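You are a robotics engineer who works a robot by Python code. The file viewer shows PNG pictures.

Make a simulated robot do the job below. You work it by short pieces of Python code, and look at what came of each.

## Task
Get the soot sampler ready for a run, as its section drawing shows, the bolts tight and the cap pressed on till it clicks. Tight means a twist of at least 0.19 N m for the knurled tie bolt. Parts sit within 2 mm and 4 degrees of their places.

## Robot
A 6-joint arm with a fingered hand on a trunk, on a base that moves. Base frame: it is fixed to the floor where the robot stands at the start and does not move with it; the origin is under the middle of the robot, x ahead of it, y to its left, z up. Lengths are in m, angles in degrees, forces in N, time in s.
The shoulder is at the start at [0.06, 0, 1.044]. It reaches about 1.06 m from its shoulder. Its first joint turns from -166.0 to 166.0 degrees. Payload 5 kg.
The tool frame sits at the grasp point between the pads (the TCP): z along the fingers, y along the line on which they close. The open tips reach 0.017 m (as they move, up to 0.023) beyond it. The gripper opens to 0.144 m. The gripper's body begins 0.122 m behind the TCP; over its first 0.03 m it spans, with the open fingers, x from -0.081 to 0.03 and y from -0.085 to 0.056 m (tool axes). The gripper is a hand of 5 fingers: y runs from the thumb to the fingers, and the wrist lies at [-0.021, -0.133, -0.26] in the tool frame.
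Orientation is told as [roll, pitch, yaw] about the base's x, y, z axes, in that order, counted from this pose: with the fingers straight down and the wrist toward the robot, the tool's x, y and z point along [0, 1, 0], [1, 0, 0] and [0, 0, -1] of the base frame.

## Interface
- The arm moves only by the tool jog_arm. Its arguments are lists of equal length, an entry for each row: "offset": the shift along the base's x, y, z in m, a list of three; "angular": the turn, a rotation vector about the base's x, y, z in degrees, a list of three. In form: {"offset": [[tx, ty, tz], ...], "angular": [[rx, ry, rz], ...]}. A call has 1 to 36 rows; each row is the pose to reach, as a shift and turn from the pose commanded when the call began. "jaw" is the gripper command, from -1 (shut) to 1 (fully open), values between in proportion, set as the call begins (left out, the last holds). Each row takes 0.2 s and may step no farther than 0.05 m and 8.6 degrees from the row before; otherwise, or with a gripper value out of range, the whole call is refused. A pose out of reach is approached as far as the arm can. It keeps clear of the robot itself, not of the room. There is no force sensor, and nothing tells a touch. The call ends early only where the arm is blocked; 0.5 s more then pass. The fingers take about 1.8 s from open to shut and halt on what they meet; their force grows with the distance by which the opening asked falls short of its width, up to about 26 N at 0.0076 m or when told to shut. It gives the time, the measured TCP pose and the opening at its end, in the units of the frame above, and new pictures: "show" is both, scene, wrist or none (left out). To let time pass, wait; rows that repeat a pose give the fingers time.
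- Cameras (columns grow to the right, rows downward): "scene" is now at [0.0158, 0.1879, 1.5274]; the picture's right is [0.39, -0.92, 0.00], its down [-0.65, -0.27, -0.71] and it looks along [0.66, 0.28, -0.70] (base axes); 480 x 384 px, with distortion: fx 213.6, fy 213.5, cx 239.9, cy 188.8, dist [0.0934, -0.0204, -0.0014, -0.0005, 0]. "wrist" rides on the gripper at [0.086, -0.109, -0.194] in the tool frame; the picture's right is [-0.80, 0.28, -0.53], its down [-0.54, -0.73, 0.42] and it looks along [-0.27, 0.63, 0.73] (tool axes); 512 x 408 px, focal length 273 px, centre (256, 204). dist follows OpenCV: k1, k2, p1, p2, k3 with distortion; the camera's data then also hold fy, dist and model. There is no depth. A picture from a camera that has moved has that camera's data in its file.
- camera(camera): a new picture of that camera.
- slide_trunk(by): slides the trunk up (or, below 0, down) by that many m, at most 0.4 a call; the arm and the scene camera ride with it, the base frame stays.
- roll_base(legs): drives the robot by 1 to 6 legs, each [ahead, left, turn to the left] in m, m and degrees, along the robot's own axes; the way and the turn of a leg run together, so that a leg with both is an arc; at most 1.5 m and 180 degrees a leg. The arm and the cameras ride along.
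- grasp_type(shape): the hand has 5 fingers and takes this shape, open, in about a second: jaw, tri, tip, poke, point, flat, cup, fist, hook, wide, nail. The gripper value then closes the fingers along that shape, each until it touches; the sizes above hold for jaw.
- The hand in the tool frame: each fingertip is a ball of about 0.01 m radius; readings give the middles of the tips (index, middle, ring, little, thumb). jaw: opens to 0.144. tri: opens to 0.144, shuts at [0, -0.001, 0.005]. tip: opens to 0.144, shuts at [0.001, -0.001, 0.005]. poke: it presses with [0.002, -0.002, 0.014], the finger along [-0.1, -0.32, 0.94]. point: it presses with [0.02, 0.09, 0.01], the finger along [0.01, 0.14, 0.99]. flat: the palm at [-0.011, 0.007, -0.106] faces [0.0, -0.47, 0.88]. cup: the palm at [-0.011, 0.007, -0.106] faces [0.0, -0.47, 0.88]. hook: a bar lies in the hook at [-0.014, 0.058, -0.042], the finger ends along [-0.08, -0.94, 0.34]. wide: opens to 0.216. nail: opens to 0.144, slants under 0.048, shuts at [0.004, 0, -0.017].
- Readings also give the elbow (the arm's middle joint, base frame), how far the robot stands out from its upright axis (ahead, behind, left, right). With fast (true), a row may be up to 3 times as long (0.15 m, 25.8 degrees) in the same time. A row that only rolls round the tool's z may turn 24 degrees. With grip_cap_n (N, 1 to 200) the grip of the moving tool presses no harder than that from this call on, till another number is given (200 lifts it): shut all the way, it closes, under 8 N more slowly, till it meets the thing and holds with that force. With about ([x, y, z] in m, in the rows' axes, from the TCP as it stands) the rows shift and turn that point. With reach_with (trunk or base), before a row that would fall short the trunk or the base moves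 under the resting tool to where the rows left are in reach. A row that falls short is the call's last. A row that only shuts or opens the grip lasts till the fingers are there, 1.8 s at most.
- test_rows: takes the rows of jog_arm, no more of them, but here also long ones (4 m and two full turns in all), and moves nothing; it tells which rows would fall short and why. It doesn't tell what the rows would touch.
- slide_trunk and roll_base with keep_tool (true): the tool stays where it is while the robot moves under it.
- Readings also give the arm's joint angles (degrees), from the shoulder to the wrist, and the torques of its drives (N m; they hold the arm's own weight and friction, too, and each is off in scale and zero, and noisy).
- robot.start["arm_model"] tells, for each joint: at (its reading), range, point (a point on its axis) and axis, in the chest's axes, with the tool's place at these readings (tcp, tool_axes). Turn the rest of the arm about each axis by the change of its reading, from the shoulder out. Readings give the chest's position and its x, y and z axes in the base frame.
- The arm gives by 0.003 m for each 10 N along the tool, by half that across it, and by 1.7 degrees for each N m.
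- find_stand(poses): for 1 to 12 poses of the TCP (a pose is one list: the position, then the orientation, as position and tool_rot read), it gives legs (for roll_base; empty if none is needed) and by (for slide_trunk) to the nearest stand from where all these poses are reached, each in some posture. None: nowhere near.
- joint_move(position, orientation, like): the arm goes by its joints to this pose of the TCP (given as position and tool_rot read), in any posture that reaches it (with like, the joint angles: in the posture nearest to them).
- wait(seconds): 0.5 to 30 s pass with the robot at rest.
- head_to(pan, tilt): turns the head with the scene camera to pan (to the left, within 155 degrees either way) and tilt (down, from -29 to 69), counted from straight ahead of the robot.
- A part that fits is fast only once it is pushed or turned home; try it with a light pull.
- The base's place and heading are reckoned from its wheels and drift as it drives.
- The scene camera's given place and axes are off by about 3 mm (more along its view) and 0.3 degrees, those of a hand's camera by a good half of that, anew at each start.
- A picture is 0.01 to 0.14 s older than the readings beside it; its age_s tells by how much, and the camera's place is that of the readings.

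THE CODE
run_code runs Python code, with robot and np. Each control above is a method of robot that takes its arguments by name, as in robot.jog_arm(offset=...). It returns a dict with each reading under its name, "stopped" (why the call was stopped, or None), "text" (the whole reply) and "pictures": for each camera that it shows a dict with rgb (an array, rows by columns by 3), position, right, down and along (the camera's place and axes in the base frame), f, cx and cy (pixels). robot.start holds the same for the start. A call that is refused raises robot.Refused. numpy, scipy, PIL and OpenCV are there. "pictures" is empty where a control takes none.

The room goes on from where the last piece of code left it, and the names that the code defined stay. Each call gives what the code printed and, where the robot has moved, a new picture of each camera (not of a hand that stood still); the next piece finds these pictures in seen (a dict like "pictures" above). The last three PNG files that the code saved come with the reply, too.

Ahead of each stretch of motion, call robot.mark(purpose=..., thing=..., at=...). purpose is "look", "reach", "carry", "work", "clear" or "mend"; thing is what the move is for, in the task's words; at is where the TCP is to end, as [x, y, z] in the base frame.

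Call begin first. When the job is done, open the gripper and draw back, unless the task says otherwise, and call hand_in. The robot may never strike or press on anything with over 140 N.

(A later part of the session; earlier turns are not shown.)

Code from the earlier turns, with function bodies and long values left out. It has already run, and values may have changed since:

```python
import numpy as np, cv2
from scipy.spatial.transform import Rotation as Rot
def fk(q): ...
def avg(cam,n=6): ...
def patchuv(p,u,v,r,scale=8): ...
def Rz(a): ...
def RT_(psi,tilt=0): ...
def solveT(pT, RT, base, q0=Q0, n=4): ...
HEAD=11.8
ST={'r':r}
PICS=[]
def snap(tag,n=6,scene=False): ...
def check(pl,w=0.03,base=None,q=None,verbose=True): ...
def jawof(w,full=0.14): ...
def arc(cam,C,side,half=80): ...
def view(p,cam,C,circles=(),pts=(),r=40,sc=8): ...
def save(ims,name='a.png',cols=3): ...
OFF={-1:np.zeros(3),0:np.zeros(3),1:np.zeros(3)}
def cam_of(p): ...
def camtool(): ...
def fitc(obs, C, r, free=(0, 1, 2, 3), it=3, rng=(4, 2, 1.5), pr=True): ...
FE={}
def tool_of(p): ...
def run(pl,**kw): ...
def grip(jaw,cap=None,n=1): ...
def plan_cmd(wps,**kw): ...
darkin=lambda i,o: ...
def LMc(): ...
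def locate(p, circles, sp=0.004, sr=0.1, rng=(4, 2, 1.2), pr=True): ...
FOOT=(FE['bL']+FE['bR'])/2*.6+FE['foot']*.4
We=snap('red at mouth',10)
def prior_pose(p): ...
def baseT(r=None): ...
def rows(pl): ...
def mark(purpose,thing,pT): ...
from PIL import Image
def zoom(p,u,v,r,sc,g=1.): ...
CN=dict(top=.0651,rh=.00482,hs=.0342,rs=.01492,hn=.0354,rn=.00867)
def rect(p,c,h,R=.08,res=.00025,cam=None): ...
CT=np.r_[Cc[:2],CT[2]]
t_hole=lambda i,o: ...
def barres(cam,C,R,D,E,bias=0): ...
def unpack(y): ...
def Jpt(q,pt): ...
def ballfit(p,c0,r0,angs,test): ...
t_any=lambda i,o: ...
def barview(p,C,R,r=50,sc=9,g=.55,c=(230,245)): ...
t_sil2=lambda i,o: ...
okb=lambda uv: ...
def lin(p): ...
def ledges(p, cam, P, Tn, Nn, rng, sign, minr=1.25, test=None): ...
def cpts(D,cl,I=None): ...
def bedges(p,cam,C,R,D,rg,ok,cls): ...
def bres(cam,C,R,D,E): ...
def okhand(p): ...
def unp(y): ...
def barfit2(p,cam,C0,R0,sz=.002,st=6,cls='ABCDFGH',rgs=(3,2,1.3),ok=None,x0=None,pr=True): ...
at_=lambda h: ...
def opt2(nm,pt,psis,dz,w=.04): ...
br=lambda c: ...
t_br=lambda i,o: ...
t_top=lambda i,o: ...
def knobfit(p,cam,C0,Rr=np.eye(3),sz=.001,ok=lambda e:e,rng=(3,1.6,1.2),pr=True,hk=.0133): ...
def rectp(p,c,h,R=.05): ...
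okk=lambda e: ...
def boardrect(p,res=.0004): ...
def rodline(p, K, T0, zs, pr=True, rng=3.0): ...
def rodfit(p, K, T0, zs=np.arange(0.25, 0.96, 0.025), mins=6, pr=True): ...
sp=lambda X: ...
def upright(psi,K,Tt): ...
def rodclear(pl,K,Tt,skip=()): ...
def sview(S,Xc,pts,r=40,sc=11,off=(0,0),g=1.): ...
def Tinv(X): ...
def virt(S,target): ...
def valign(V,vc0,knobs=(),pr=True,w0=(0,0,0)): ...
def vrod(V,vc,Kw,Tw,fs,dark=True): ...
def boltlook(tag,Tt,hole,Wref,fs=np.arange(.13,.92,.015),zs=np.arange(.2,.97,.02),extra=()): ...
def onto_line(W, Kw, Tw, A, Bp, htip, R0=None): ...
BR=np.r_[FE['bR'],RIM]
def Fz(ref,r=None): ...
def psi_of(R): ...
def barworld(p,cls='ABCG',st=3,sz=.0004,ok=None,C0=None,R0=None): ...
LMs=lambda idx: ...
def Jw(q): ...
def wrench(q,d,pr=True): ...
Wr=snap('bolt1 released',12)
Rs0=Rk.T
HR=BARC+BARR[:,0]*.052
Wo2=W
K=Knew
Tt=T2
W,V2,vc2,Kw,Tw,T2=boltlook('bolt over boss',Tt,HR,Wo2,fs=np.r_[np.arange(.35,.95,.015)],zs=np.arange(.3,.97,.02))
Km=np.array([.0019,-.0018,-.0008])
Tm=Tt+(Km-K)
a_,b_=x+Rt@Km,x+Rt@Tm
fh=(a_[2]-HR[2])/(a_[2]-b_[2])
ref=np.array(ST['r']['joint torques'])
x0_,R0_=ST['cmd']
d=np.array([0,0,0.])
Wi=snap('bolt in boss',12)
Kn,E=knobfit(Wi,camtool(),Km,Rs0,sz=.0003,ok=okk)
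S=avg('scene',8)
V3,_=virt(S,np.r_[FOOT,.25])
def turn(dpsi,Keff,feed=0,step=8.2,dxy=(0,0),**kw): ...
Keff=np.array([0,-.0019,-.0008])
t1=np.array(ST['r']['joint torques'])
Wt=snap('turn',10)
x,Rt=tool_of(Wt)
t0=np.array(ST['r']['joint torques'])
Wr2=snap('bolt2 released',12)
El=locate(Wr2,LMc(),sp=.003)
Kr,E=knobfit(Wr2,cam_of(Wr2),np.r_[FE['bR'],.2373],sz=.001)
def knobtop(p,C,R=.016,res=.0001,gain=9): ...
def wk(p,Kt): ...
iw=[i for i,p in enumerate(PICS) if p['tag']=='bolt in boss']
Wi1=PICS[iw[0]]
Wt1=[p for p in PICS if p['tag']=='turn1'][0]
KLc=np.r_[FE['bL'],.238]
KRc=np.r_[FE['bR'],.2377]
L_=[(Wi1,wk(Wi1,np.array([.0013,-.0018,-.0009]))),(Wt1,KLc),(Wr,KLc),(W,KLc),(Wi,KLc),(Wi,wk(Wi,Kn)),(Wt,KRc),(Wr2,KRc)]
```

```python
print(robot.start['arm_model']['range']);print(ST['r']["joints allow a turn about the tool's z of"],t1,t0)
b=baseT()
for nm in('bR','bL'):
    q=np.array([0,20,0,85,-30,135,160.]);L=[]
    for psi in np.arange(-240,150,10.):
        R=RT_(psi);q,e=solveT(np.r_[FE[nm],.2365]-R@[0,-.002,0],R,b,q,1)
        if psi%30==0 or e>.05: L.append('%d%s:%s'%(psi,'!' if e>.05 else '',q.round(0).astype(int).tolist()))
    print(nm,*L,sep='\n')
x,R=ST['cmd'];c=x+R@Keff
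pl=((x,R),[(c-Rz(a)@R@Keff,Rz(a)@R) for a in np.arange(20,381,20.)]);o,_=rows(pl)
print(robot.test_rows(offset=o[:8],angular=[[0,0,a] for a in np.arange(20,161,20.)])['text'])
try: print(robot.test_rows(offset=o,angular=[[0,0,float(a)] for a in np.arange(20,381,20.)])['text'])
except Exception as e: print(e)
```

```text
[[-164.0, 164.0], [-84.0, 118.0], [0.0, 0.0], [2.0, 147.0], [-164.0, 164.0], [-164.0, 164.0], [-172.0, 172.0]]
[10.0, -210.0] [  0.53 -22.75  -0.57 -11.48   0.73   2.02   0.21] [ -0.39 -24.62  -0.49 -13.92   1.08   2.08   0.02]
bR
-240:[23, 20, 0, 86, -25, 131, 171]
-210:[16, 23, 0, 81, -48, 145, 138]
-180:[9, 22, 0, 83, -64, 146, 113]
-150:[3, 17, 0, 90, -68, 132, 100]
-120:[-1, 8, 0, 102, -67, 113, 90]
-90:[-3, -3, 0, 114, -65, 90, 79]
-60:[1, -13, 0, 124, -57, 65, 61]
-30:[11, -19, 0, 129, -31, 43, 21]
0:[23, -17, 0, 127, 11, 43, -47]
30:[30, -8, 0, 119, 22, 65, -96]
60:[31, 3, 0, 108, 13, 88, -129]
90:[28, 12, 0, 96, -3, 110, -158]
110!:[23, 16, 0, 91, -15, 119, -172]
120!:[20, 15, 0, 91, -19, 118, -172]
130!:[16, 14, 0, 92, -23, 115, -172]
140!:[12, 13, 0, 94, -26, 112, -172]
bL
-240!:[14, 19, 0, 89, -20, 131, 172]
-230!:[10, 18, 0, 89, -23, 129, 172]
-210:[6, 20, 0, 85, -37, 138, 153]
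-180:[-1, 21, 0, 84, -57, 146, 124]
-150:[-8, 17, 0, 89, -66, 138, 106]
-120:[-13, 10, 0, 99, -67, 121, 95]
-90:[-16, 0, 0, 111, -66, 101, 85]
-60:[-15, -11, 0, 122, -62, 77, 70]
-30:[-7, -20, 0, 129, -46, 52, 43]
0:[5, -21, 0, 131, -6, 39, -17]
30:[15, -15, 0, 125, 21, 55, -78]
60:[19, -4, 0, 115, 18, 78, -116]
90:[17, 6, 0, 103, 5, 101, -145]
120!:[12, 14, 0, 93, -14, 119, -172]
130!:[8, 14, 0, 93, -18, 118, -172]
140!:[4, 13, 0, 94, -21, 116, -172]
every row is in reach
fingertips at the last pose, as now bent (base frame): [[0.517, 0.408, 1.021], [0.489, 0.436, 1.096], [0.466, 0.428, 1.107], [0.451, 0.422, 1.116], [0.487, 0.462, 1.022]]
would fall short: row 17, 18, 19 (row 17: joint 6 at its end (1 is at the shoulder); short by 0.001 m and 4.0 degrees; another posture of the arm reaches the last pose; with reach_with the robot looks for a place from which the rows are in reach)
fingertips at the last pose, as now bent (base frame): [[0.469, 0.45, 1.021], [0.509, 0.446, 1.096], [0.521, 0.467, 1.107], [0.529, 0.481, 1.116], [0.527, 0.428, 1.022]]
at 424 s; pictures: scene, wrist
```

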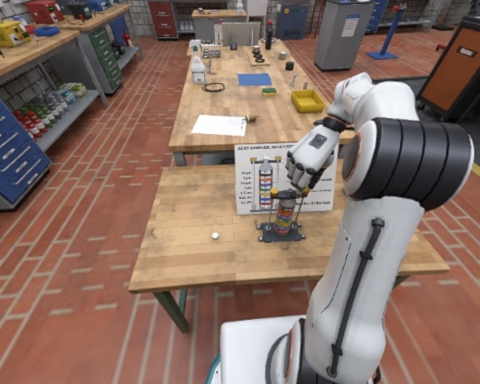

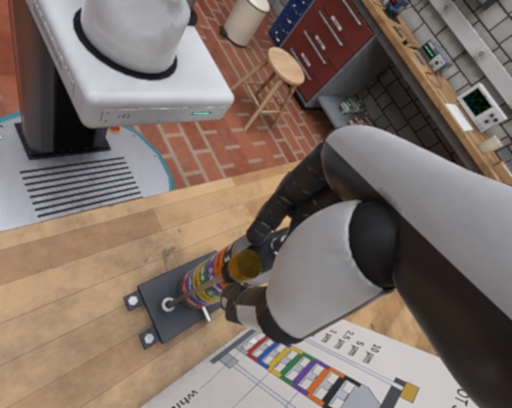

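```python
import inspect
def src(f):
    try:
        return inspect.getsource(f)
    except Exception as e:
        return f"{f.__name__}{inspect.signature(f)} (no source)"
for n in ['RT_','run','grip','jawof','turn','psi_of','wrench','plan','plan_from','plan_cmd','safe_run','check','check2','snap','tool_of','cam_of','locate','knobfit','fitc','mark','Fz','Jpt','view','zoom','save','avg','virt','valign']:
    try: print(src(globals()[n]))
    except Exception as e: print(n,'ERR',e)
print([k for k in ST.keys()])
```

```text
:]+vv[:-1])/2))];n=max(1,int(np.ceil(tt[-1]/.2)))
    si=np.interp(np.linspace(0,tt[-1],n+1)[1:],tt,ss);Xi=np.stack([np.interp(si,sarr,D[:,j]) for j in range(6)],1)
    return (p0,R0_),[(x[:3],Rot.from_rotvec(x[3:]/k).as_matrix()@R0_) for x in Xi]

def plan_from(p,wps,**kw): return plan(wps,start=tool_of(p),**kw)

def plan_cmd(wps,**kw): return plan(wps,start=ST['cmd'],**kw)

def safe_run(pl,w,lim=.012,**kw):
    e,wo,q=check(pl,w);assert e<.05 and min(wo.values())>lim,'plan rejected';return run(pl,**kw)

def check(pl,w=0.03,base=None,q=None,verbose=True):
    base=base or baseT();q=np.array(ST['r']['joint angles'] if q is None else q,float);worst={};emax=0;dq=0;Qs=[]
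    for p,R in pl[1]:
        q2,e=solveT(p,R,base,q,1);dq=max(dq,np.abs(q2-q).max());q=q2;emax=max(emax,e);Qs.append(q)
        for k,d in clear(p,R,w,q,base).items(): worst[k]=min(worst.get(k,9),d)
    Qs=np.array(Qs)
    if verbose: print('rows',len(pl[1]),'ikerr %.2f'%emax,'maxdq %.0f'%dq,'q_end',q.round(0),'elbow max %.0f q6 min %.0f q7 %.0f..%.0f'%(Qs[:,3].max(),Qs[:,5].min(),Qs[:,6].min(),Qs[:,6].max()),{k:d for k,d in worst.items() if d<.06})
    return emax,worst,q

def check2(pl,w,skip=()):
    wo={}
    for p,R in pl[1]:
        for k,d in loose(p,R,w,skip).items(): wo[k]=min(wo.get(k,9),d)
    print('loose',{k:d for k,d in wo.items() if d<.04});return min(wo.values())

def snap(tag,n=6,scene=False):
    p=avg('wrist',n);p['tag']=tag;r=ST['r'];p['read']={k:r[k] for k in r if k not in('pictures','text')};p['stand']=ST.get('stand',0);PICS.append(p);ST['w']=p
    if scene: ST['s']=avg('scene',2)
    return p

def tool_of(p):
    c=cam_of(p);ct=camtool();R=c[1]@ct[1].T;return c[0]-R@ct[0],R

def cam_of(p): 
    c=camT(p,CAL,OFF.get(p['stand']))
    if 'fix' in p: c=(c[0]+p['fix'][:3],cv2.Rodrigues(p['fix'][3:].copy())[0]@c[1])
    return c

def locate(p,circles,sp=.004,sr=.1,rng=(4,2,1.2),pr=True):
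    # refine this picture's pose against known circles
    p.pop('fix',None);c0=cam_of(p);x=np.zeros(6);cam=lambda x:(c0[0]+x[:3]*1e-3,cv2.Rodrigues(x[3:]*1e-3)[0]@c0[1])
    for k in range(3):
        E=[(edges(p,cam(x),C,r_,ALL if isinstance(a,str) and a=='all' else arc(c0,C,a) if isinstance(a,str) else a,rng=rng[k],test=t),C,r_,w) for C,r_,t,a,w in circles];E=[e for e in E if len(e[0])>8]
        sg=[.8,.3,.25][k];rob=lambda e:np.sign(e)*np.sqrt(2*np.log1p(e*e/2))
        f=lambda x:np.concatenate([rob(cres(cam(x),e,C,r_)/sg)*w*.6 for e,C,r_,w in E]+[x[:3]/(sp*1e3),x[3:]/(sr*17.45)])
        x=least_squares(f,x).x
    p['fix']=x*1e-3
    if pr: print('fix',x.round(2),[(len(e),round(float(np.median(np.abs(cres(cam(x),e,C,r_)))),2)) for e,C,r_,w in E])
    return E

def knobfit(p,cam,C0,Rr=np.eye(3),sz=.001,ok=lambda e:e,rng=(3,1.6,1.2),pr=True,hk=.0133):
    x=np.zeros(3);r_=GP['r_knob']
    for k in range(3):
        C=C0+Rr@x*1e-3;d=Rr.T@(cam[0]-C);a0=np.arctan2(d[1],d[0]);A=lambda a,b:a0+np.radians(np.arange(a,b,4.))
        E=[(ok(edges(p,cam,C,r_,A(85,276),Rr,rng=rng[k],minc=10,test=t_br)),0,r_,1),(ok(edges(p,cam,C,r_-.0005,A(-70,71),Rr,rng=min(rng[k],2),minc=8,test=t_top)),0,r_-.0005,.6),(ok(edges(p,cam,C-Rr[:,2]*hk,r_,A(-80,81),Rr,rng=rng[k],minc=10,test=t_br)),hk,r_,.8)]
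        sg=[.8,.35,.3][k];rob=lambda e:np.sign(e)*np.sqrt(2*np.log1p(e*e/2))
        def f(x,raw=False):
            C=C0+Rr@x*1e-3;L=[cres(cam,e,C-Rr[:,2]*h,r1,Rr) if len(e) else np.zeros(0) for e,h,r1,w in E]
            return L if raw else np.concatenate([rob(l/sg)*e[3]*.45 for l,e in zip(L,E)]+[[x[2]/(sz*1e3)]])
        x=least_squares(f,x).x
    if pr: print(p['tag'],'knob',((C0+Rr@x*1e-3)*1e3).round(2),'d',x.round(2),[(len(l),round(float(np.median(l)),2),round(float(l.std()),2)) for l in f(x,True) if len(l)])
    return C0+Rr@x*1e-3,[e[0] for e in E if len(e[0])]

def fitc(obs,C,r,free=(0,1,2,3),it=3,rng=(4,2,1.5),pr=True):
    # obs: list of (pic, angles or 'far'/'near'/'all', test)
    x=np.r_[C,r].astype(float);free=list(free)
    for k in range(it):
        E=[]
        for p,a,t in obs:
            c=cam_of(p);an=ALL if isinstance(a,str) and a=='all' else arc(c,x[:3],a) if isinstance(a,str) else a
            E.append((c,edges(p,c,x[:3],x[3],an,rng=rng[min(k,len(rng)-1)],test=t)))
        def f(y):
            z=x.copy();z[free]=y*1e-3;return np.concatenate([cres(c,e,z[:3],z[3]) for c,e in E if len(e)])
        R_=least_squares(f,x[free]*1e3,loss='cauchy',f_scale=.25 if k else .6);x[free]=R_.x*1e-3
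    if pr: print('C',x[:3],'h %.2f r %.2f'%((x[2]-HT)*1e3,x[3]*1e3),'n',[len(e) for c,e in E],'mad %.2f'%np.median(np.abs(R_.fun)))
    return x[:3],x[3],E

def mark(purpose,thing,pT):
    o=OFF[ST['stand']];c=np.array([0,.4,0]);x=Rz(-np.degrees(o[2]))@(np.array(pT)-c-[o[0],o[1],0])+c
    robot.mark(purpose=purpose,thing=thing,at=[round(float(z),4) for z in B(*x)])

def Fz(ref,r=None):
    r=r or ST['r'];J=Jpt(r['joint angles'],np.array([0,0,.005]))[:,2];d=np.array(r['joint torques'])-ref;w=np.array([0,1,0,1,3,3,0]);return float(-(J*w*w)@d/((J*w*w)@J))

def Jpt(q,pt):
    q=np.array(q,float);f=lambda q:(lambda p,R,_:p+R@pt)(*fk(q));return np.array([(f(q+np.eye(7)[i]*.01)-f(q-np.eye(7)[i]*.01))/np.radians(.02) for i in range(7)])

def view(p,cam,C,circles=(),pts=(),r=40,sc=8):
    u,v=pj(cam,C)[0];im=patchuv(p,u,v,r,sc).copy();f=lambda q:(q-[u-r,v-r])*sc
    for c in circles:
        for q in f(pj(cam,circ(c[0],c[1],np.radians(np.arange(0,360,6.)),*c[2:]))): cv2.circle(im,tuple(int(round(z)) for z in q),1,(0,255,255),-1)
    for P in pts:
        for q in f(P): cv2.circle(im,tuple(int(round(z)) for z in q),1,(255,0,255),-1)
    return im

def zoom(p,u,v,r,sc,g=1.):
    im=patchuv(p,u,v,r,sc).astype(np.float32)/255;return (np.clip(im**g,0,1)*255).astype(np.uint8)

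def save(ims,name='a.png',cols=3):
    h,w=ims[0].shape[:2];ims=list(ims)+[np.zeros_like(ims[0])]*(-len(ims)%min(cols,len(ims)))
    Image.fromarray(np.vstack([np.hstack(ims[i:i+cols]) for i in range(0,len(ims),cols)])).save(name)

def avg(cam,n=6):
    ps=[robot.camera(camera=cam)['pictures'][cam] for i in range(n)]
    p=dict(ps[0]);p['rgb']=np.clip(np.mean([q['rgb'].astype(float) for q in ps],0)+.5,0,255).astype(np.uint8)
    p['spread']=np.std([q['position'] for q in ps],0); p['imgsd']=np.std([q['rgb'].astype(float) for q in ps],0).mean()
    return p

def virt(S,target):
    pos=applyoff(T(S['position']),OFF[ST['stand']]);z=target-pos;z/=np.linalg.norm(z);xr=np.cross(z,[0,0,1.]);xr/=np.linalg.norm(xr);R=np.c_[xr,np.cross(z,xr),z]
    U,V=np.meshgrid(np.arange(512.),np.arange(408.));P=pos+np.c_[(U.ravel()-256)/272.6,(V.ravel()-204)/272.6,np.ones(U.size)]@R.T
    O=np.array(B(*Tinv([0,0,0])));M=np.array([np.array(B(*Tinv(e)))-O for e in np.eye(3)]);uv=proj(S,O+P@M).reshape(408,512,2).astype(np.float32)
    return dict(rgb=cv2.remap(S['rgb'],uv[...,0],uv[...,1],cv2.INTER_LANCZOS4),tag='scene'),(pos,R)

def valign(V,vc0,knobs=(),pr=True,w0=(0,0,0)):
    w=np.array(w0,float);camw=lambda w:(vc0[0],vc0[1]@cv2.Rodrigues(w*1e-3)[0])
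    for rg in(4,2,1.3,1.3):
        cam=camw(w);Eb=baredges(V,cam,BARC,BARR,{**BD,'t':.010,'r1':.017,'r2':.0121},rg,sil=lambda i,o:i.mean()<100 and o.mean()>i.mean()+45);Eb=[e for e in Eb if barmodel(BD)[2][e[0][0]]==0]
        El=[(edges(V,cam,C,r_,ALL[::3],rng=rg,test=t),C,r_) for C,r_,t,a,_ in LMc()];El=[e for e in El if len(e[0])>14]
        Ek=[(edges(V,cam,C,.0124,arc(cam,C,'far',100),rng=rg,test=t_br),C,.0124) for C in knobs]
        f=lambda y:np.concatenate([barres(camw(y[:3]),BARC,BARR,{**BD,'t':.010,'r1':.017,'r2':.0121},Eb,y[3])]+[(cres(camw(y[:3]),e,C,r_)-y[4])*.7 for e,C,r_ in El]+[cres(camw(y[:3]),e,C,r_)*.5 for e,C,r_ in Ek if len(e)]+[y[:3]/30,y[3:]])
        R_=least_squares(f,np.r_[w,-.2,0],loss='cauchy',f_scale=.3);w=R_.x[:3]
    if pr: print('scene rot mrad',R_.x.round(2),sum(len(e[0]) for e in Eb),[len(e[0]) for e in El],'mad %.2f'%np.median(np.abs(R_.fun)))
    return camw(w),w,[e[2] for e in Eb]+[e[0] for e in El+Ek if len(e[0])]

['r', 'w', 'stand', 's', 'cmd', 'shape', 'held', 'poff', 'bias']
at 424 s; pictures: none, as the robot has not moved
```

```python
pw=avg('wrist',4);ps=avg('scene',3)
Image.fromarray(cv2.resize(pw['rgb'],None,fx=2,fy=2,interpolation=cv2.INTER_CUBIC)).save('a.png')
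Image.fromarray(cv2.resize(ps['rgb'],None,fx=2.4,fy=2.4,interpolation=cv2.INTER_CUBIC)).save('b.png')
print([p['tag'] for p in PICS[-20:]])
```

```text
['bolt hover', 'bolt at', 'bolt gripped', 'bolt lifted', 'bolt over', 'bolt in bar', 'bolt over boss', 'bolt in boss', 'turn1', 'bolt1 released', 'bolt hover', 'bolt at', 'bolt gripped', 'bolt lifted', 'bolt over', 'bolt in bar', 'bolt over boss', 'bolt in boss', 'turn', 'bolt2 released']
at 424 s; pictures: a.png, b.png
```

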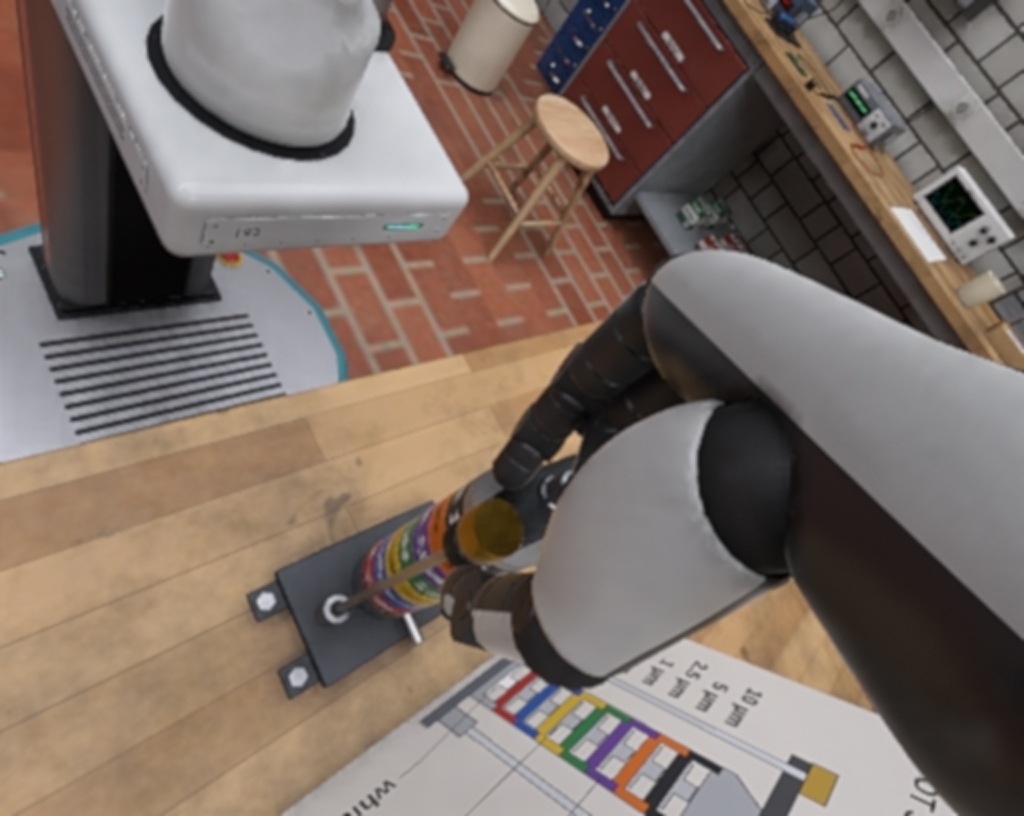

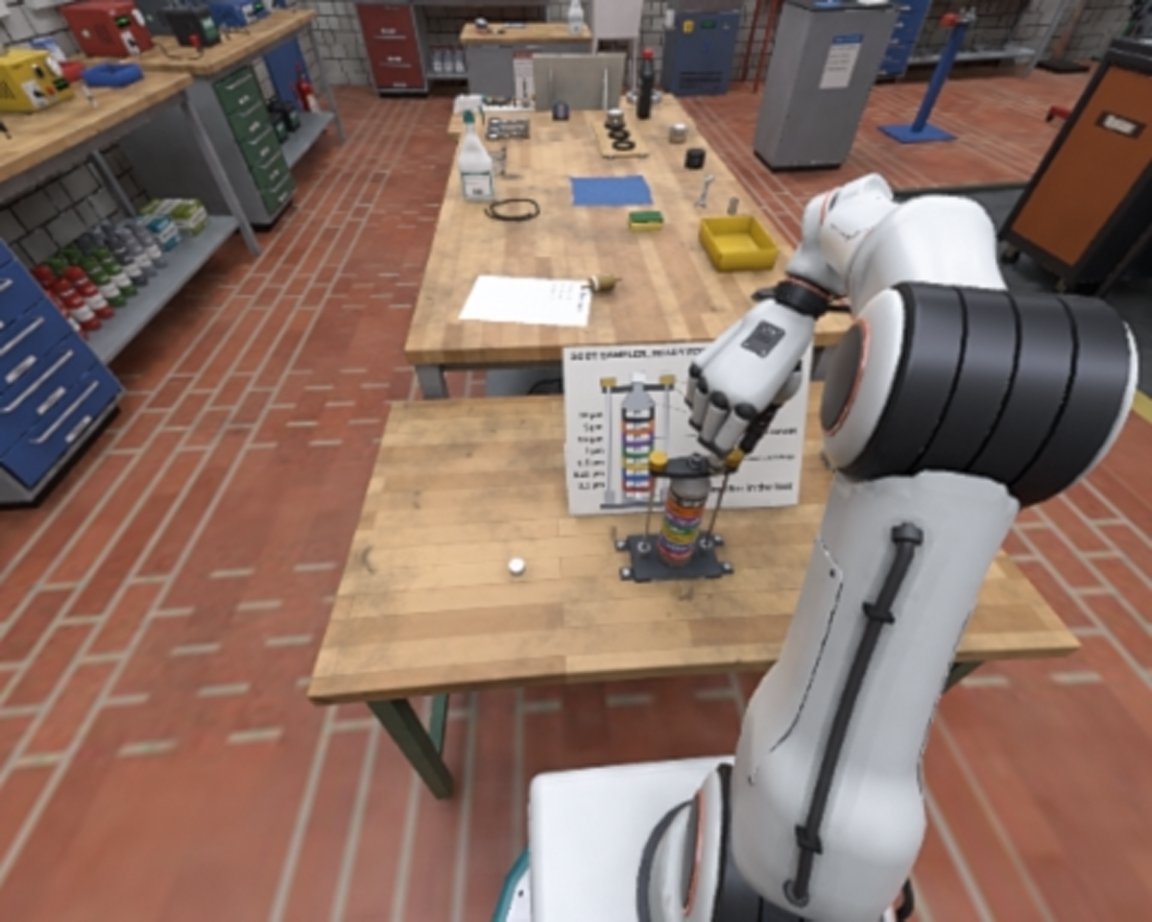

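```python
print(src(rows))
print('Wr2 tool',tool_of(Wr2)[0],psi_of(tool_of(Wr2)[1]),'cmd psi',psi_of(ST['cmd'][1]))
x,R=ST['cmd'];cR=(x+R@Keff)[:2]+[.0006,.0001];print('centre cmd',cR)
def prof(d,step,ra=3,rd=3):
    for n in range(2,60):
        w=np.minimum(1,np.minimum((np.arange(n)+.6)/ra,(n-np.arange(n)-.4)/rd))
        if abs(d)*w.max()/w.sum()<=step: return np.cumsum(w)/w.sum()
def swingplan(psi_to,cxy,h,lift=.013,step=15,psi0=None):
    x,R=ST['cmd'];p0=psi_of(R) if psi0 is None else psi0;c0=x+R@Keff;R1=RT_(psi_to);c1=np.r_[cxy,h+(R1@Keff)[2]]
    s=prof(psi_to-p0,step);n=len(s);tilt=Rot.from_matrix(R@RT_(p0).T).as_rotvec();L=[]
    sm=lambda a:(lambda a:a*a*(3-2*a))(np.clip(a,0,1))
    for i,f_ in enumerate(s):
        Ri=Rot.from_rotvec(tilt*(1-sm((i+1)/4))).as_matrix()@RT_(p0+(psi_to-p0)*f_)
        c=c0+(c1-c0)*sm((i+1)/4)+[0,0,lift*min(sm((i+1)/3),sm((n-1-i)/4))];L.append((c-Ri@Keff,Ri))
    return (x,R),L
pl=swingplan(55,cR,.2363);check(pl,.034)
o,a=rows(pl);print(np.round(a,0)[:,2]);print(robot.test_rows(offset=o,angular=a)['text'])
```

```text
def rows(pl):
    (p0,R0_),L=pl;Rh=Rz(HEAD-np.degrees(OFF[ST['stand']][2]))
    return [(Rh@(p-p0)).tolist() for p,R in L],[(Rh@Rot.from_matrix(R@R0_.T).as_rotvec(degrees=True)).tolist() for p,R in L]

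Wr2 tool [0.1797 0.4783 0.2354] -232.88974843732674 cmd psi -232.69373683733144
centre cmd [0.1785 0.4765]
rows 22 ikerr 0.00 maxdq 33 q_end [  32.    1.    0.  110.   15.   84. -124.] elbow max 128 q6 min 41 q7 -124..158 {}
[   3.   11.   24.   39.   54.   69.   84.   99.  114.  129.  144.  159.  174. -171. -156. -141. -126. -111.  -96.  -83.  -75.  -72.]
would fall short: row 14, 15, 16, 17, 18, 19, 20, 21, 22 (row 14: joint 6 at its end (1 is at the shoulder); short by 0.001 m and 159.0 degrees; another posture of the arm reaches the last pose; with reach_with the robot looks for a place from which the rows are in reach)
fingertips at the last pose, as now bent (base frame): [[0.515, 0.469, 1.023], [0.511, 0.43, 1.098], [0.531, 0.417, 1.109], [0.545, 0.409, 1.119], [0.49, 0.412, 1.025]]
at 424 s; pictures: scene, wrist
```

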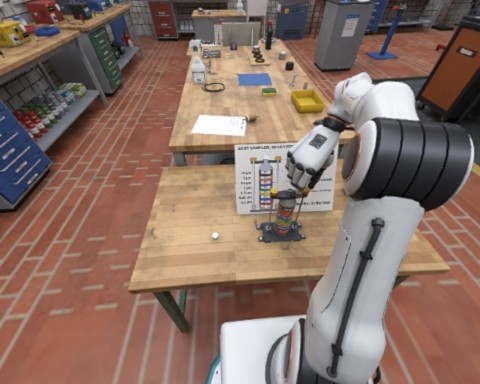

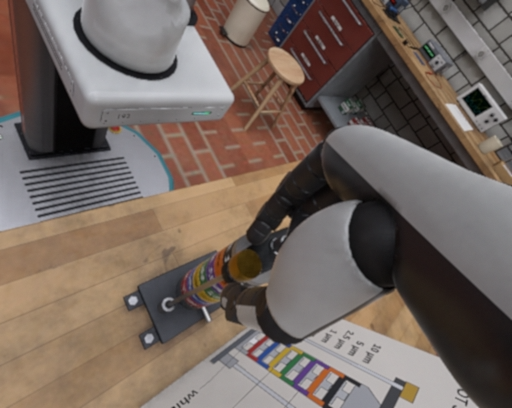

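```python
def rows(pl):
    (p0,R0_),L=pl;Rh=Rz(HEAD-np.degrees(OFF[ST['stand']][2]));A=[];prev=np.zeros(3)
    for p,R in L:
        v=Rh@Rot.from_matrix(R@R0_.T).as_rotvec(degrees=True);n=np.linalg.norm(v)
        if n>1e-6:
            v=min([v*(1+k*360/n) for k in(-1,0,1)],key=lambda z:np.linalg.norm(z-prev))
        A.append(v);prev=v
    return [(Rh@(p-p0)).tolist() for p,R in L],[a.tolist() for a in A]
o,a=rows(pl);print(np.round(a,1)[[0,5,11,12,13,14,-1]]);print(robot.test_rows(offset=o,angular=a)['text'])
am=robot.start['arm_model'];print([j['range'] for j in am['joints']] if 'joints' in am else am)
q=np.array(ST['r']['joint angles'],float);b=baseT()
for p,R in pl[1]:
    q,e=solveT(p,R,b,q,1);print(round(psi_of(R)),q.round(0),round(p[2],4))
```

```text
[[ -0.2  -0.1   3. ]
 [ -0.8  -1.   68.9]
 [  0.2  -1.6 158.8]
 [  0.4  -1.7 173.8]
 [  0.7  -1.8 188.8]
 [  1.   -1.9 203.8]
 [  4.7  -1.7 287.6]]
every row is in reach
fingertips at the last pose, as now bent (base frame): [[0.515, 0.469, 1.023], [0.511, 0.43, 1.098], [0.531, 0.417, 1.109], [0.545, 0.409, 1.119], [0.49, 0.412, 1.025]]
{'at': [15.27, -17.47, 0.0, 120.86, 1.24, 48.21, -35.39], 'range': [[-164.0, 164.0], [-84.0, 118.0], [0.0, 0.0], [2.0, 147.0], [-164.0, 164.0], [-164.0, 164.0], [-172.0, 172.0]], 'point': [[0.0597, -0.0002, -0.1714], [0.0596, -0.0003, 0.0003], [0.0289, 0.0081, 0.1015], [-0.0069, 0.0178, 0.3494], [0.125, -0.0183, 0.3571], [0.3869, -0.0898, 0.2926], [0.429, -0.0897, 0.2367]], 'axis': [[0.0004, 0.0003, -1.0], [0.2634, 0.9647, 0.0004], [0.0, 0.0, 0.0], [0.2634, 0.9647, 0.0004], [0.9385, -0.2562, -0.2313], [0.7017, 0.7058, -0.0972], [0.6022, 0.0001, -0.7983]], 'slides': [False, False, False, False, False, False, False], 'tcp': [0.5203, -0.0684, 0.0324], 'tool_axes': [[0.0001, 1.0, 0.0002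], [1.0, -0.0001, 0.0005], [0.0005, 0.0002, -1.0]]}
-230 [ 21.  22.   0.  84. -33. 138. 158.] 0.2376
-222 [ 19.  22.   0.  82. -41. 143. 148.] 0.2447
-209 [ 16.  23.   0.  80. -52. 149. 134.] 0.2489
-194 [ 12.  23.   0.  80. -62. 152. 119.] 0.2493
-179 [  9.  21.   0.  82. -67. 149. 109.] 0.2493
-164 [  6.  19.   0.  85. -69. 143. 102.] 0.2493
-149 [  3.  16.   0.  90. -70. 134.  97.] 0.2493
-134 [  0.  11.   0.  95. -69. 124.  92.] 0.2493
-119 [ -2.   7.   0. 101. -69. 114.  88.] 0.2493
-104 [ -3.   1.   0. 107. -67. 103.  83.] 0.2493
-89 [ -3.  -4.   0. 113. -65.  91.  77.] 0.2493
-74 [ -1. -10.   0. 119. -62.  79.  69.] 0.2493
-59 [  1. -14.   0. 123. -56.  66.  58.] 0.2493
-44 [  6. -18.   0. 126. -46.  54.  42.] 0.2493
-29 [ 12. -20.   0. 128. -29.  44.  17.] 0.2493
-14 [ 18. -20.   0. 128.  -7.  41. -16.] 0.2493
1 [ 24. -18.   0. 126.  10.  46. -49.] 0.2493
16 [ 28. -14.   0. 122.  19.  56. -76.] 0.2493
31 [ 31.  -9.   0. 118.  20.  67. -97.] 0.2473
44 [  31.   -4.    0.  114.   18.   77. -112.] 0.2428
52 [  32.   -1.    0.  111.   16.   82. -121.] 0.2383
55 [  32.    1.    0.  110.   15.   84. -124.] 0.2363
at 424 s; pictures: scene, wrist
```

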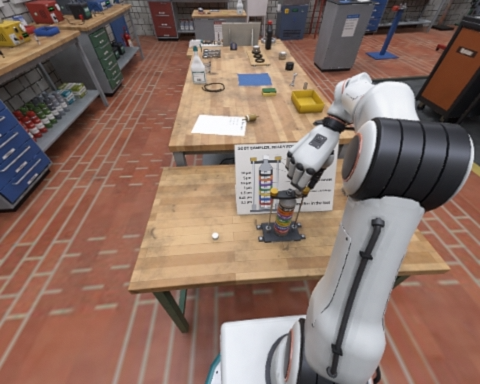

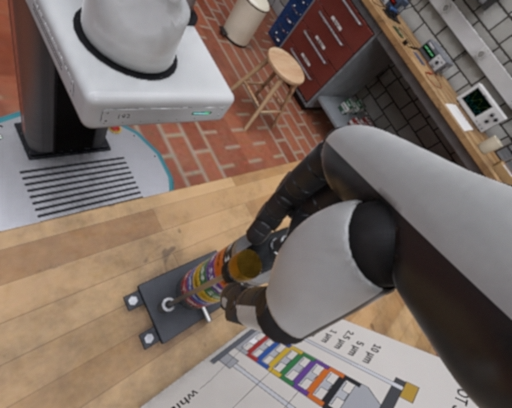

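```python
from scipy.signal import lfilter
def qpath(pl,q=None):
    q=np.array(ST['r']['joint angles'] if q is None else q,float);b=baseT();q,e=solveT(*pl[0],b,q,3);Q=[q]
    for p,R in pl[1]: q,e=solveT(p,R,b,q,2);Q.append(q)
    return np.array(Q)
def lagerr(pl,q=None,tau=.1,order=2):
    Q=qpath(pl,q);t=np.arange(len(Q))*.2;tt=np.arange(0,t[-1]+1,.02)
    from scipy.interpolate import CubicSpline
    Qi=CubicSpline(t,Q)(np.minimum(tt,t[-1]))-Q[0];al=1-np.exp(-.02/tau)
    for k in range(order): Qi=lfilter([al],[1,al-1],Qi,axis=0)
    b=baseT();out=[]
    for q in (Qi+Q[0])[::10]:
        p,R,_=fk(q);p=Rz(b[2])@p+[b[0],b[1],b[3]];R=Rz(b[2])@R;out.append(np.r_[psi_of(R),(p+R@Keff)*1e3])
    return np.array(out)
E=lagerr(pl);print(np.c_[E[:,0].round(0),(E[:,1:]-[*(cR*1e3),237.1]).round(1)])
def strokeplan(p0,p1,cxy,h,step=8.2,start=None):
    s=prof(p1-p0,step,2,2);c=np.r_[cxy,h+.0008];L=[(c-RT_(p0+(p1-p0)*f)@Keff,RT_(p0+(p1-p0)*f)) for f in s]
    return start or (c-RT_(p0)@Keff,RT_(p0)),L
pl2=strokeplan(55,-230,cR,.2363,8.45);print(len(pl2[1]));E=lagerr(pl2,qpath(pl)[-1]);print(np.c_[E[:,0].round(0),(E[:,1:]-[*(cR*1e3),237.1]).round(1)][::2])
```

```text
[[-233.    -0.6   -0.1   -2.5]
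 [-232.    -0.6   -0.1   -1.7]
 [-228.    -0.6   -0.2    2.7]
 [-219.    -0.8   -0.4    8.3]
 [-207.    -0.6   -0.4   11.3]
 [-192.    -0.2   -0.3   12. ]
 [-177.    -0.2   -0.2   12.3]
 [-162.    -0.4   -0.3   12.6]
 [-147.    -0.6   -0.6   12.9]
 [-132.    -0.5   -0.9   13.2]
 [-117.    -0.3   -1.1   13.3]
 [-102.    -0.1   -1.2   13.4]
 [ -87.     0.    -1.1   13.2]
 [ -72.    -0.1   -0.7   12.7]
 [ -57.    -0.6    0.3   11.8]
 [ -42.    -1.8    2.1   10.5]
 [ -27.    -3.3    3.6    9.5]
 [ -12.    -4.3    2.6    9.3]
 [   2.    -4.3    0.8    9.7]
 [  17.    -3.2    0.1   10. ]
 [  32.    -1.7   -0.     8.6]
 [  44.    -0.7   -0.     5.3]
 [  51.    -0.3   -0.     2. ]
 [  54.    -0.1   -0.     0.5]
 [  55.    -0.    -0.     0.1]
 [  55.    -0.    -0.     0. ]
 [  55.    -0.    -0.     0. ]]
36
[[  55.    -0.     0.     0. ]
 [  51.    -0.     0.    -0. ]
 [  37.    -0.2    0.1   -0.2]
 [  20.    -0.5   -0.    -0.5]
 [   3.    -1.1   -0.1   -1. ]
 [ -13.    -1.6    0.2   -1.3]
 [ -30.    -1.4    1.1   -1.4]
 [ -47.    -0.8    0.8   -1. ]
 [ -63.    -0.2    0.2   -0.5]
 [ -80.    -0.    -0.2   -0.1]
 [ -97.     0.    -0.4    0.1]
 [-113.    -0.    -0.4    0.1]
 [-130.    -0.1   -0.3    0.1]
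 [-147.    -0.2   -0.3    0. ]
 [-163.    -0.2   -0.2   -0.1]
 [-180.    -0.1   -0.1   -0.2]
 [-197.    -0.    -0.1   -0.3]
 [-213.    -0.1   -0.1   -0.2]
 [-227.    -0.1   -0.1   -0.1]
 [-230.    -0.    -0.    -0. ]
 [-230.    -0.    -0.    -0. ]]
at 424 s; pictures: none, as the robot has not moved
```

```python
def ratio(cxy,h=.2365):
    b=baseT();ps=np.arange(-240,101,5.);q=np.array([21.7,21.3,0,84.3,-30,135,161.6]);Q=[]
    for p in ps:
        R=RT_(p);q,e=solveT(np.r_[cxy,h]-R@Keff,R,b,q,2);Q.append(q)
    Q=np.array(Q);return ps,np.abs(np.gradient(Q,ps,axis=0)).max(1),Q
RAT={'R':ratio(cR)}
def psis(p0,p1,smax,jmax,acc,rat):
    d=abs(p1-p0);s=np.linspace(0,d,600);ps=p0+np.sign(p1-p0)*s;v=np.minimum(smax,jmax/np.interp(ps,rat[0],rat[1]))
    v=np.minimum(v,np.minimum(np.sqrt(1+2*acc*s),np.sqrt(1+2*acc*(d-s))));t=np.r_[0,np.cumsum(np.diff(s)/((v[1:]+v[:-1])/2))];n=int(np.ceil(t[-1]))
    return np.interp(np.linspace(0,t[-1],n+1)[1:],t,ps)
sm=lambda a:(lambda a:a*a*(3-2*a))(np.clip(a,0,1))
def swingplan(psi_to,cxy,h,rat,lift=.013,psi0=None,smax=16,jmax=22):
    x,R=ST['cmd'];p0=psi_of(R) if psi0 is None else psi0;c0=x+R@Keff;c1=np.r_[cxy,h+.0008]
    P=psis(p0,psi_to,smax,jmax,5,rat);n=len(P);tilt=Rot.from_matrix(R@RT_(p0).T).as_rotvec();L=[]
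    for i,p in enumerate(P):
        Ri=Rot.from_rotvec(tilt*(1-sm((i+1)/4))).as_matrix()@RT_(p)
        c=c0+(c1-c0)*sm((i+1)/4)+[0,0,lift*min(sm((i+1)/3),sm((n-i-1)/4))];L.append((c-Ri@Keff,Ri))
    return (x,R),L
pl=swingplan(55,cR,.2360,RAT['R']);e,wo,q=check(pl,.034);assert e<.05 and min(wo.values())>.012
E=lagerr(pl);print('max lag dev',np.abs(E[3:,1:3]-cR*1e3).max(0).round(1))
mark('reach','right tie bolt knob',pl[1][-1][0])
r=run(pl,jaw=jawof(.035),fast=True)
W=snap('R back 1',5,scene=True);prior_pose(W);locate(W,LMc()+[(CT,CN['rh'],darkin,'all',.8)],sp=.002)
xt,Rt=tool_of(W);print('true',xt,psi_of(Rt),'true-cmd',((xt-ST['cmd'][0])*1e3).round(1));print(r['joint torques'],r['fingertips'])
save([zoom(W,250,255,70,6),view(W,cam_of(W),np.r_[HR[:2],.2375],circles=[(np.r_[bR[:2],.2375],.0126),(np.r_[bR[:2],.2235],.0126),(CT,.008)],r=70,sc=6)],'a.png')
```

```text
rows 23 ikerr 0.00 maxdq 21 q_end [  32.    1.    0.  110.   15.   84. -124.] elbow max 128 q6 min 41 q7 -124..157 {}
max lag dev [2.2 2.3]
stopped None t 428.9 at [0.1807 0.4789 0.2371] err mm [1.1 0.8 1.1] deg [-0.13 -0.01  0.1 ] w 0.0356 q [31.5, 0.8, 0.0, 109.8, 15.1, 84.2, -123.8]
fix [ 1.36 -0.79 -1.26 -0.19 -4.54 -0.08] [(67, 0.21), (67, 0.09), (29, 0.12), (72, 0.12), (72, 0.1), (72, 0.11), (72, 0.07)]
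true [0.183  0.478  0.2365] 55.098111581039944 true-cmd [ 3.4 -0.   0.5]
[-0.06, -17.42, -0.62, -16.35, 1.95, 1.35, 0.1] [[-0.0001, 0.0284, 0.0062], [-0.0119, -0.0049, -0.068], [-0.036, -0.0101, -0.0781], [-0.0522, -0.0106, -0.0881], [-0.0002, -0.0282, 0.0039]]
Traceback (most recent call last):
  File "code205", line 25, in <module>
    save([zoom(W,250,255,70,6),view(W,cam_of(W),np.r_[HR[:2],.2375],circles=[(np.r_[bR[:2],.2375],.0126),(np.r_[bR[:2],.2235],.0126),(CT,.008)],r=70,sc=6)],'a.png')
                                                                                    ^^
NameError: name 'bR' is not defined
at 429 s; pictures: scene, wrist
```

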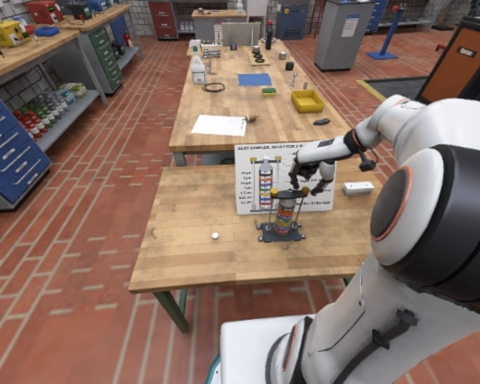

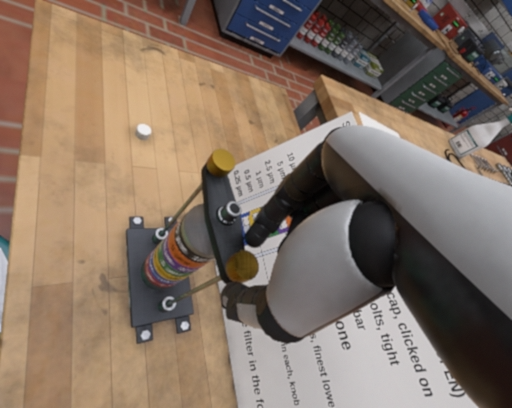

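```python
bR=np.array([.1801,.4767]);bL=np.array([.180,.580])
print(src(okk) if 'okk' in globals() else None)
def knobtool(p,b,h,sz=.0004):
    cam=cam_of(p);C,E=knobfit(p,cam,np.r_[b,h],sz=sz,ok=okk);x,R=tool_of(p);print(' in tool mm',(R.T@(C-x)*1e3).round(2),'centre of turn - knob',((x+R@Keff-C)*1e3).round(2));return C,E
C,E=knobtool(W,bR,.2375);C2,E2=knobtool(Wr2,bR,.2375)
save([zoom(W,235,235,90,5),view(W,cam_of(W),C,circles=[(C,.0126),(C-[0,0,.014],.0126)],pts=E,r=45,sc=10)],'a.png')
```

```text
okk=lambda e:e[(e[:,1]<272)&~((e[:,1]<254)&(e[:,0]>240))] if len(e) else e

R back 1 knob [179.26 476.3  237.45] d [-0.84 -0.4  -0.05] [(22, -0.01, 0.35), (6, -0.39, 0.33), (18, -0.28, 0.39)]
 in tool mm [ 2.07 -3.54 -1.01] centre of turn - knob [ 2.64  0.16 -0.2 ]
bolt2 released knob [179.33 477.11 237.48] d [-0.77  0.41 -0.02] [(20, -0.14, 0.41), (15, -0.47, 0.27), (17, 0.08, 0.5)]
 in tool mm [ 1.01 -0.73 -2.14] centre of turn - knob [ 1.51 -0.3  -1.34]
at 429 s; pictures: a.png
```

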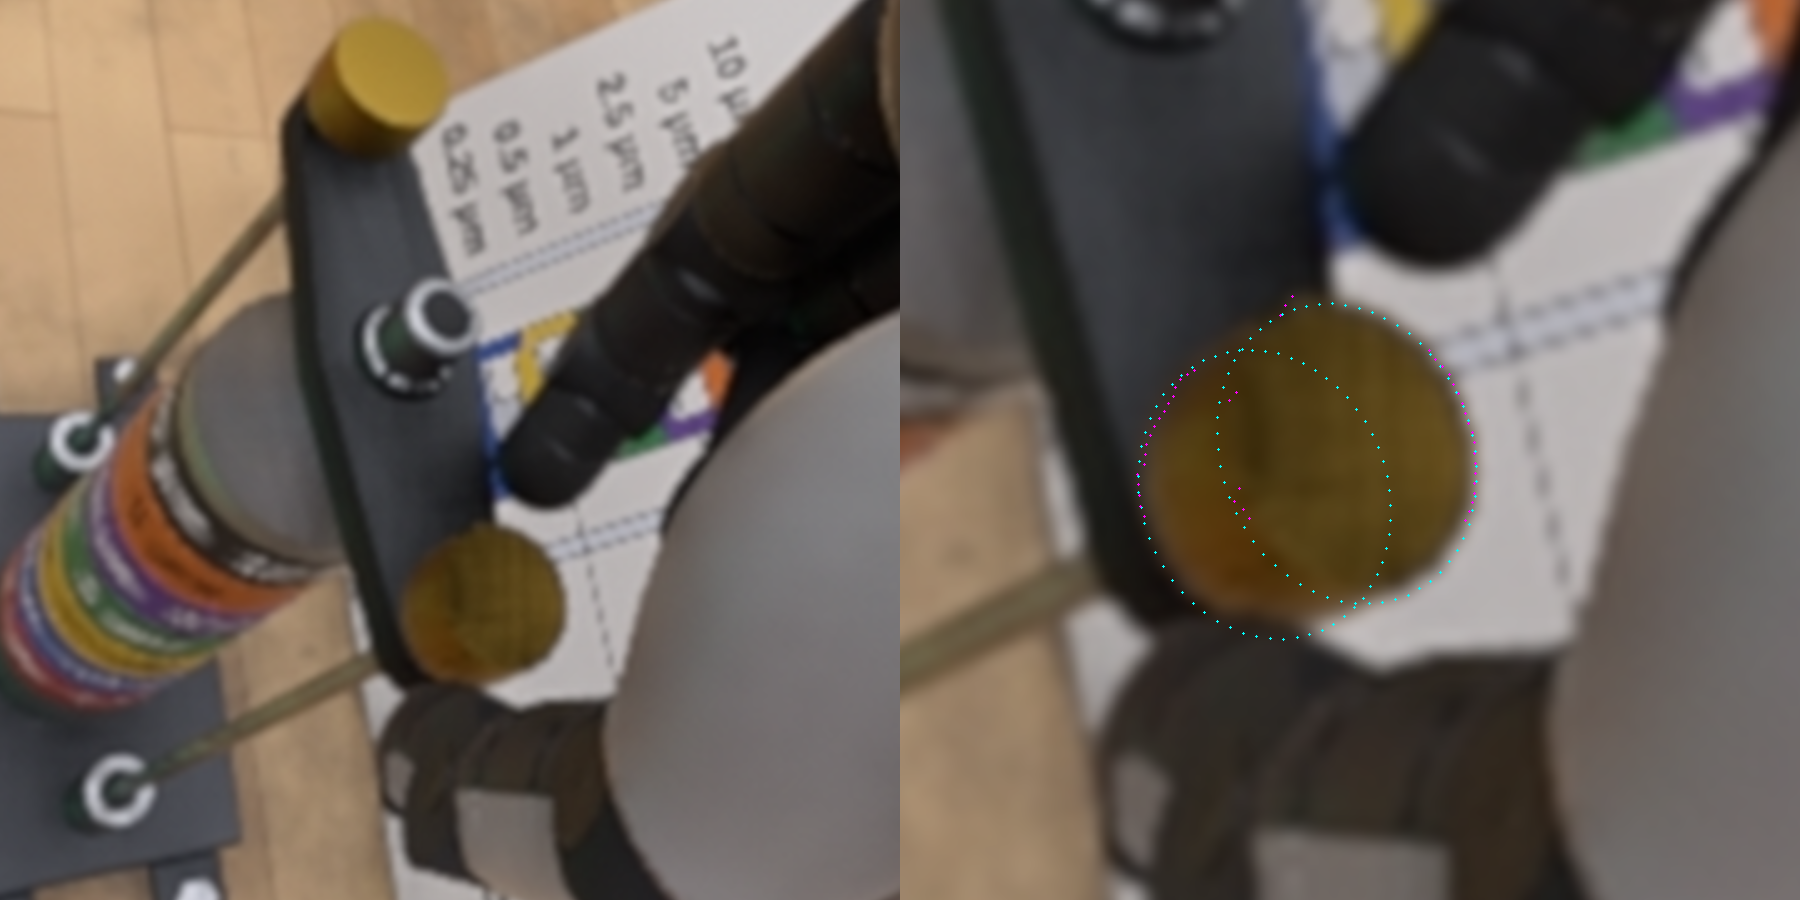

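```python
CEN={'R':np.array([[-233,.1776,.4771,.2356],[-100,.1782,.4765,.2360],[-20,.1782,.4762,.2365],[55,.1770,.4759,.2361]])}
def cen(side,p,dh=0):
    T_=CEN[side];return np.array([np.interp(p,T_[:,0],T_[:,j]) for j in(1,2,3)])+[0,0,.0008+dh]
def posek(side,p,dh=0): R=RT_(p);return cen(side,p,dh)-R@Keff,R
def strokeplan(side,p0,p1,dh0=0,dh1=0,smax=10.5,jmax=13):
    P=psis(p0,p1,smax,jmax,4,RAT[side]);return ST['cmd'],[posek(side,p,dh0+(dh1-dh0)*(p-p0)/(p1-p0)) for p in P]
LOG=[]
def logr(tag):
    r=ST['r'];f=np.array(r['fingertips'])*1e3;LOG.append((tag,{k:r[k] for k in r if k not in('pictures','text')}));print(tag,'w',r['grip_width'],'index',f[0],'thumb',f[4],'tau',r['joint torques'])
mark('work','right tie bolt',posek('R',-232)[0])
run((ST['cmd'],[posek('R',55)]*3),jaw=-1,grip_cap_n=20);logr('R2 gripped')
pl=strokeplan('R',55,-232);e,wo,q=check(pl,.025);E=lagerr(pl);print(np.abs(E[:,1:]-np.array([cen('R',p) for p in E[:,0]])*1e3).max(0).round(1))
Wg=snap('R2 gripped',3);save([zoom(Wg,245,260,60,7)],'a.png')
assert .02<ST['r']['grip_width']<.028 and len(pl[1])<=36 and e<.05 and min(wo.values())>.012
run(pl,fast=True);logr('R2 end');We=snap('R2 end',5,scene=True)
save([zoom(Wg,245,260,60,7),zoom(We,245,260,60,7),zoom(Wr2,245,260,60,7)],'a.png')
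```

```text
stopped None t 430.0 at [0.1794 0.4779 0.2378] err mm [1.4 0.4 1.7] deg [-0.03 -0.02 -0.04] w 0.019 q [31.7, 0.6, 0.0, 109.9, 15.1, 84.4, -123.9]
R2 gripped w 0.019 index [ 0.9 18.8  6.3] thumb [ -0.1 -23.1   3.8] tau [0.71, -17.23, -0.77, -15.69, 1.59, 0.91, 0.03]
rows 34 ikerr 0.00 maxdq 13 q_end [ 21.  21.   0.  85. -31. 135. 162.] elbow max 129 q6 min 39 q7 -121..162 {}
[0.9 1.  1.1]
Traceback (most recent call last):
  File "code207", line 14, in <module>
    assert .02<ST['r']['grip_width']<.028 and len(pl[1])<=36 and e<.05 and min(wo.values())>.012
           ^^^^^^^^^^^^^^^^^^^^^^^^^^^^^^^^^^^^^^^^^^^^^^^^^^^^^^^^^^^^^^^^^^^^^^^^^^^^^^^^^^^^^
AssertionError
at 430 s; pictures: scene, wrist, a.png
```

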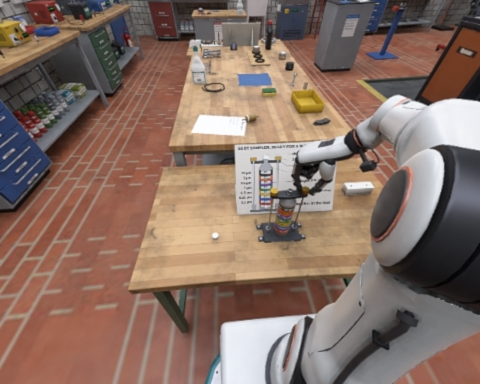

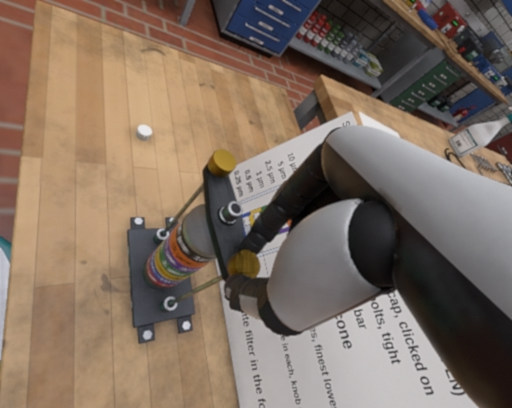

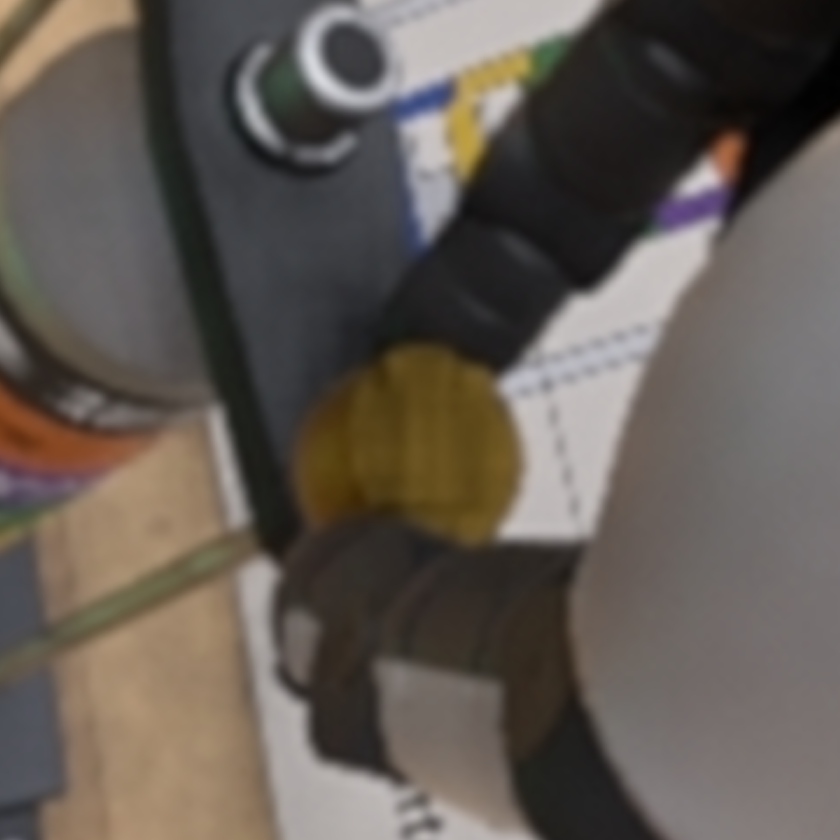

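```python
run(pl,fast=True);logr('R2 end');We=snap('R2 end',5,scene=True)
save([zoom(Wg,245,260,60,7),zoom(We,245,260,60,7),zoom(Wr2,245,260,60,7)],'a.png')
```

```text
stopped None t 437.1 at [0.176  0.4787 0.2377] err mm [-0.5  0.1  2.1] deg [-0.09  0.31 -0.24] w 0.018 q [20.9, 21.1, 0.0, 84.2, -31.1, 135.2, 162.0]
R2 end w 0.018 index [ 1.5 16.6  6. ] thumb [  0.8 -23.    4.3] tau [-0.73, -23.69, -0.82, -12.04, 1.04, 2.62, 0.15]
at 437 s; pictures: scene, wrist
```

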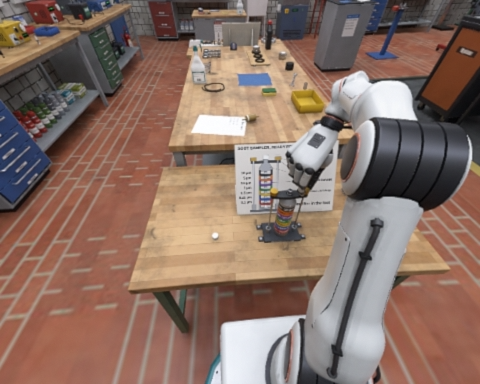

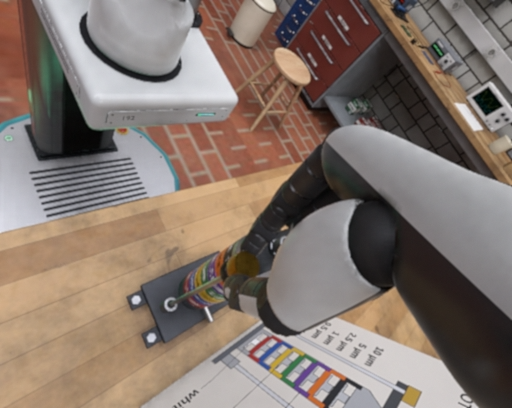

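```python
def enh(p,u,v,r,sc):
    im=patchuv(p,u,v,r,sc).astype(np.float32);g=im[...,:2].mean(2);b=cv2.GaussianBlur(g,(0,0),sc*3);e=np.clip(128+(g-b)*22,0,255).astype(np.uint8);return np.dstack([e]*3)
We2=snap('R2 end b',14)
save([zoom(Wg,245,262,30,10,.7),zoom(We2,245,262,30,10,.7),zoom(Wr2,245,262,30,10,.7),enh(Wg,245,262,30,10),enh(We2,245,262,30,10),enh(W,245,262,30,10)],'c.png')
```

```text
at 437 s; pictures: c.png
```

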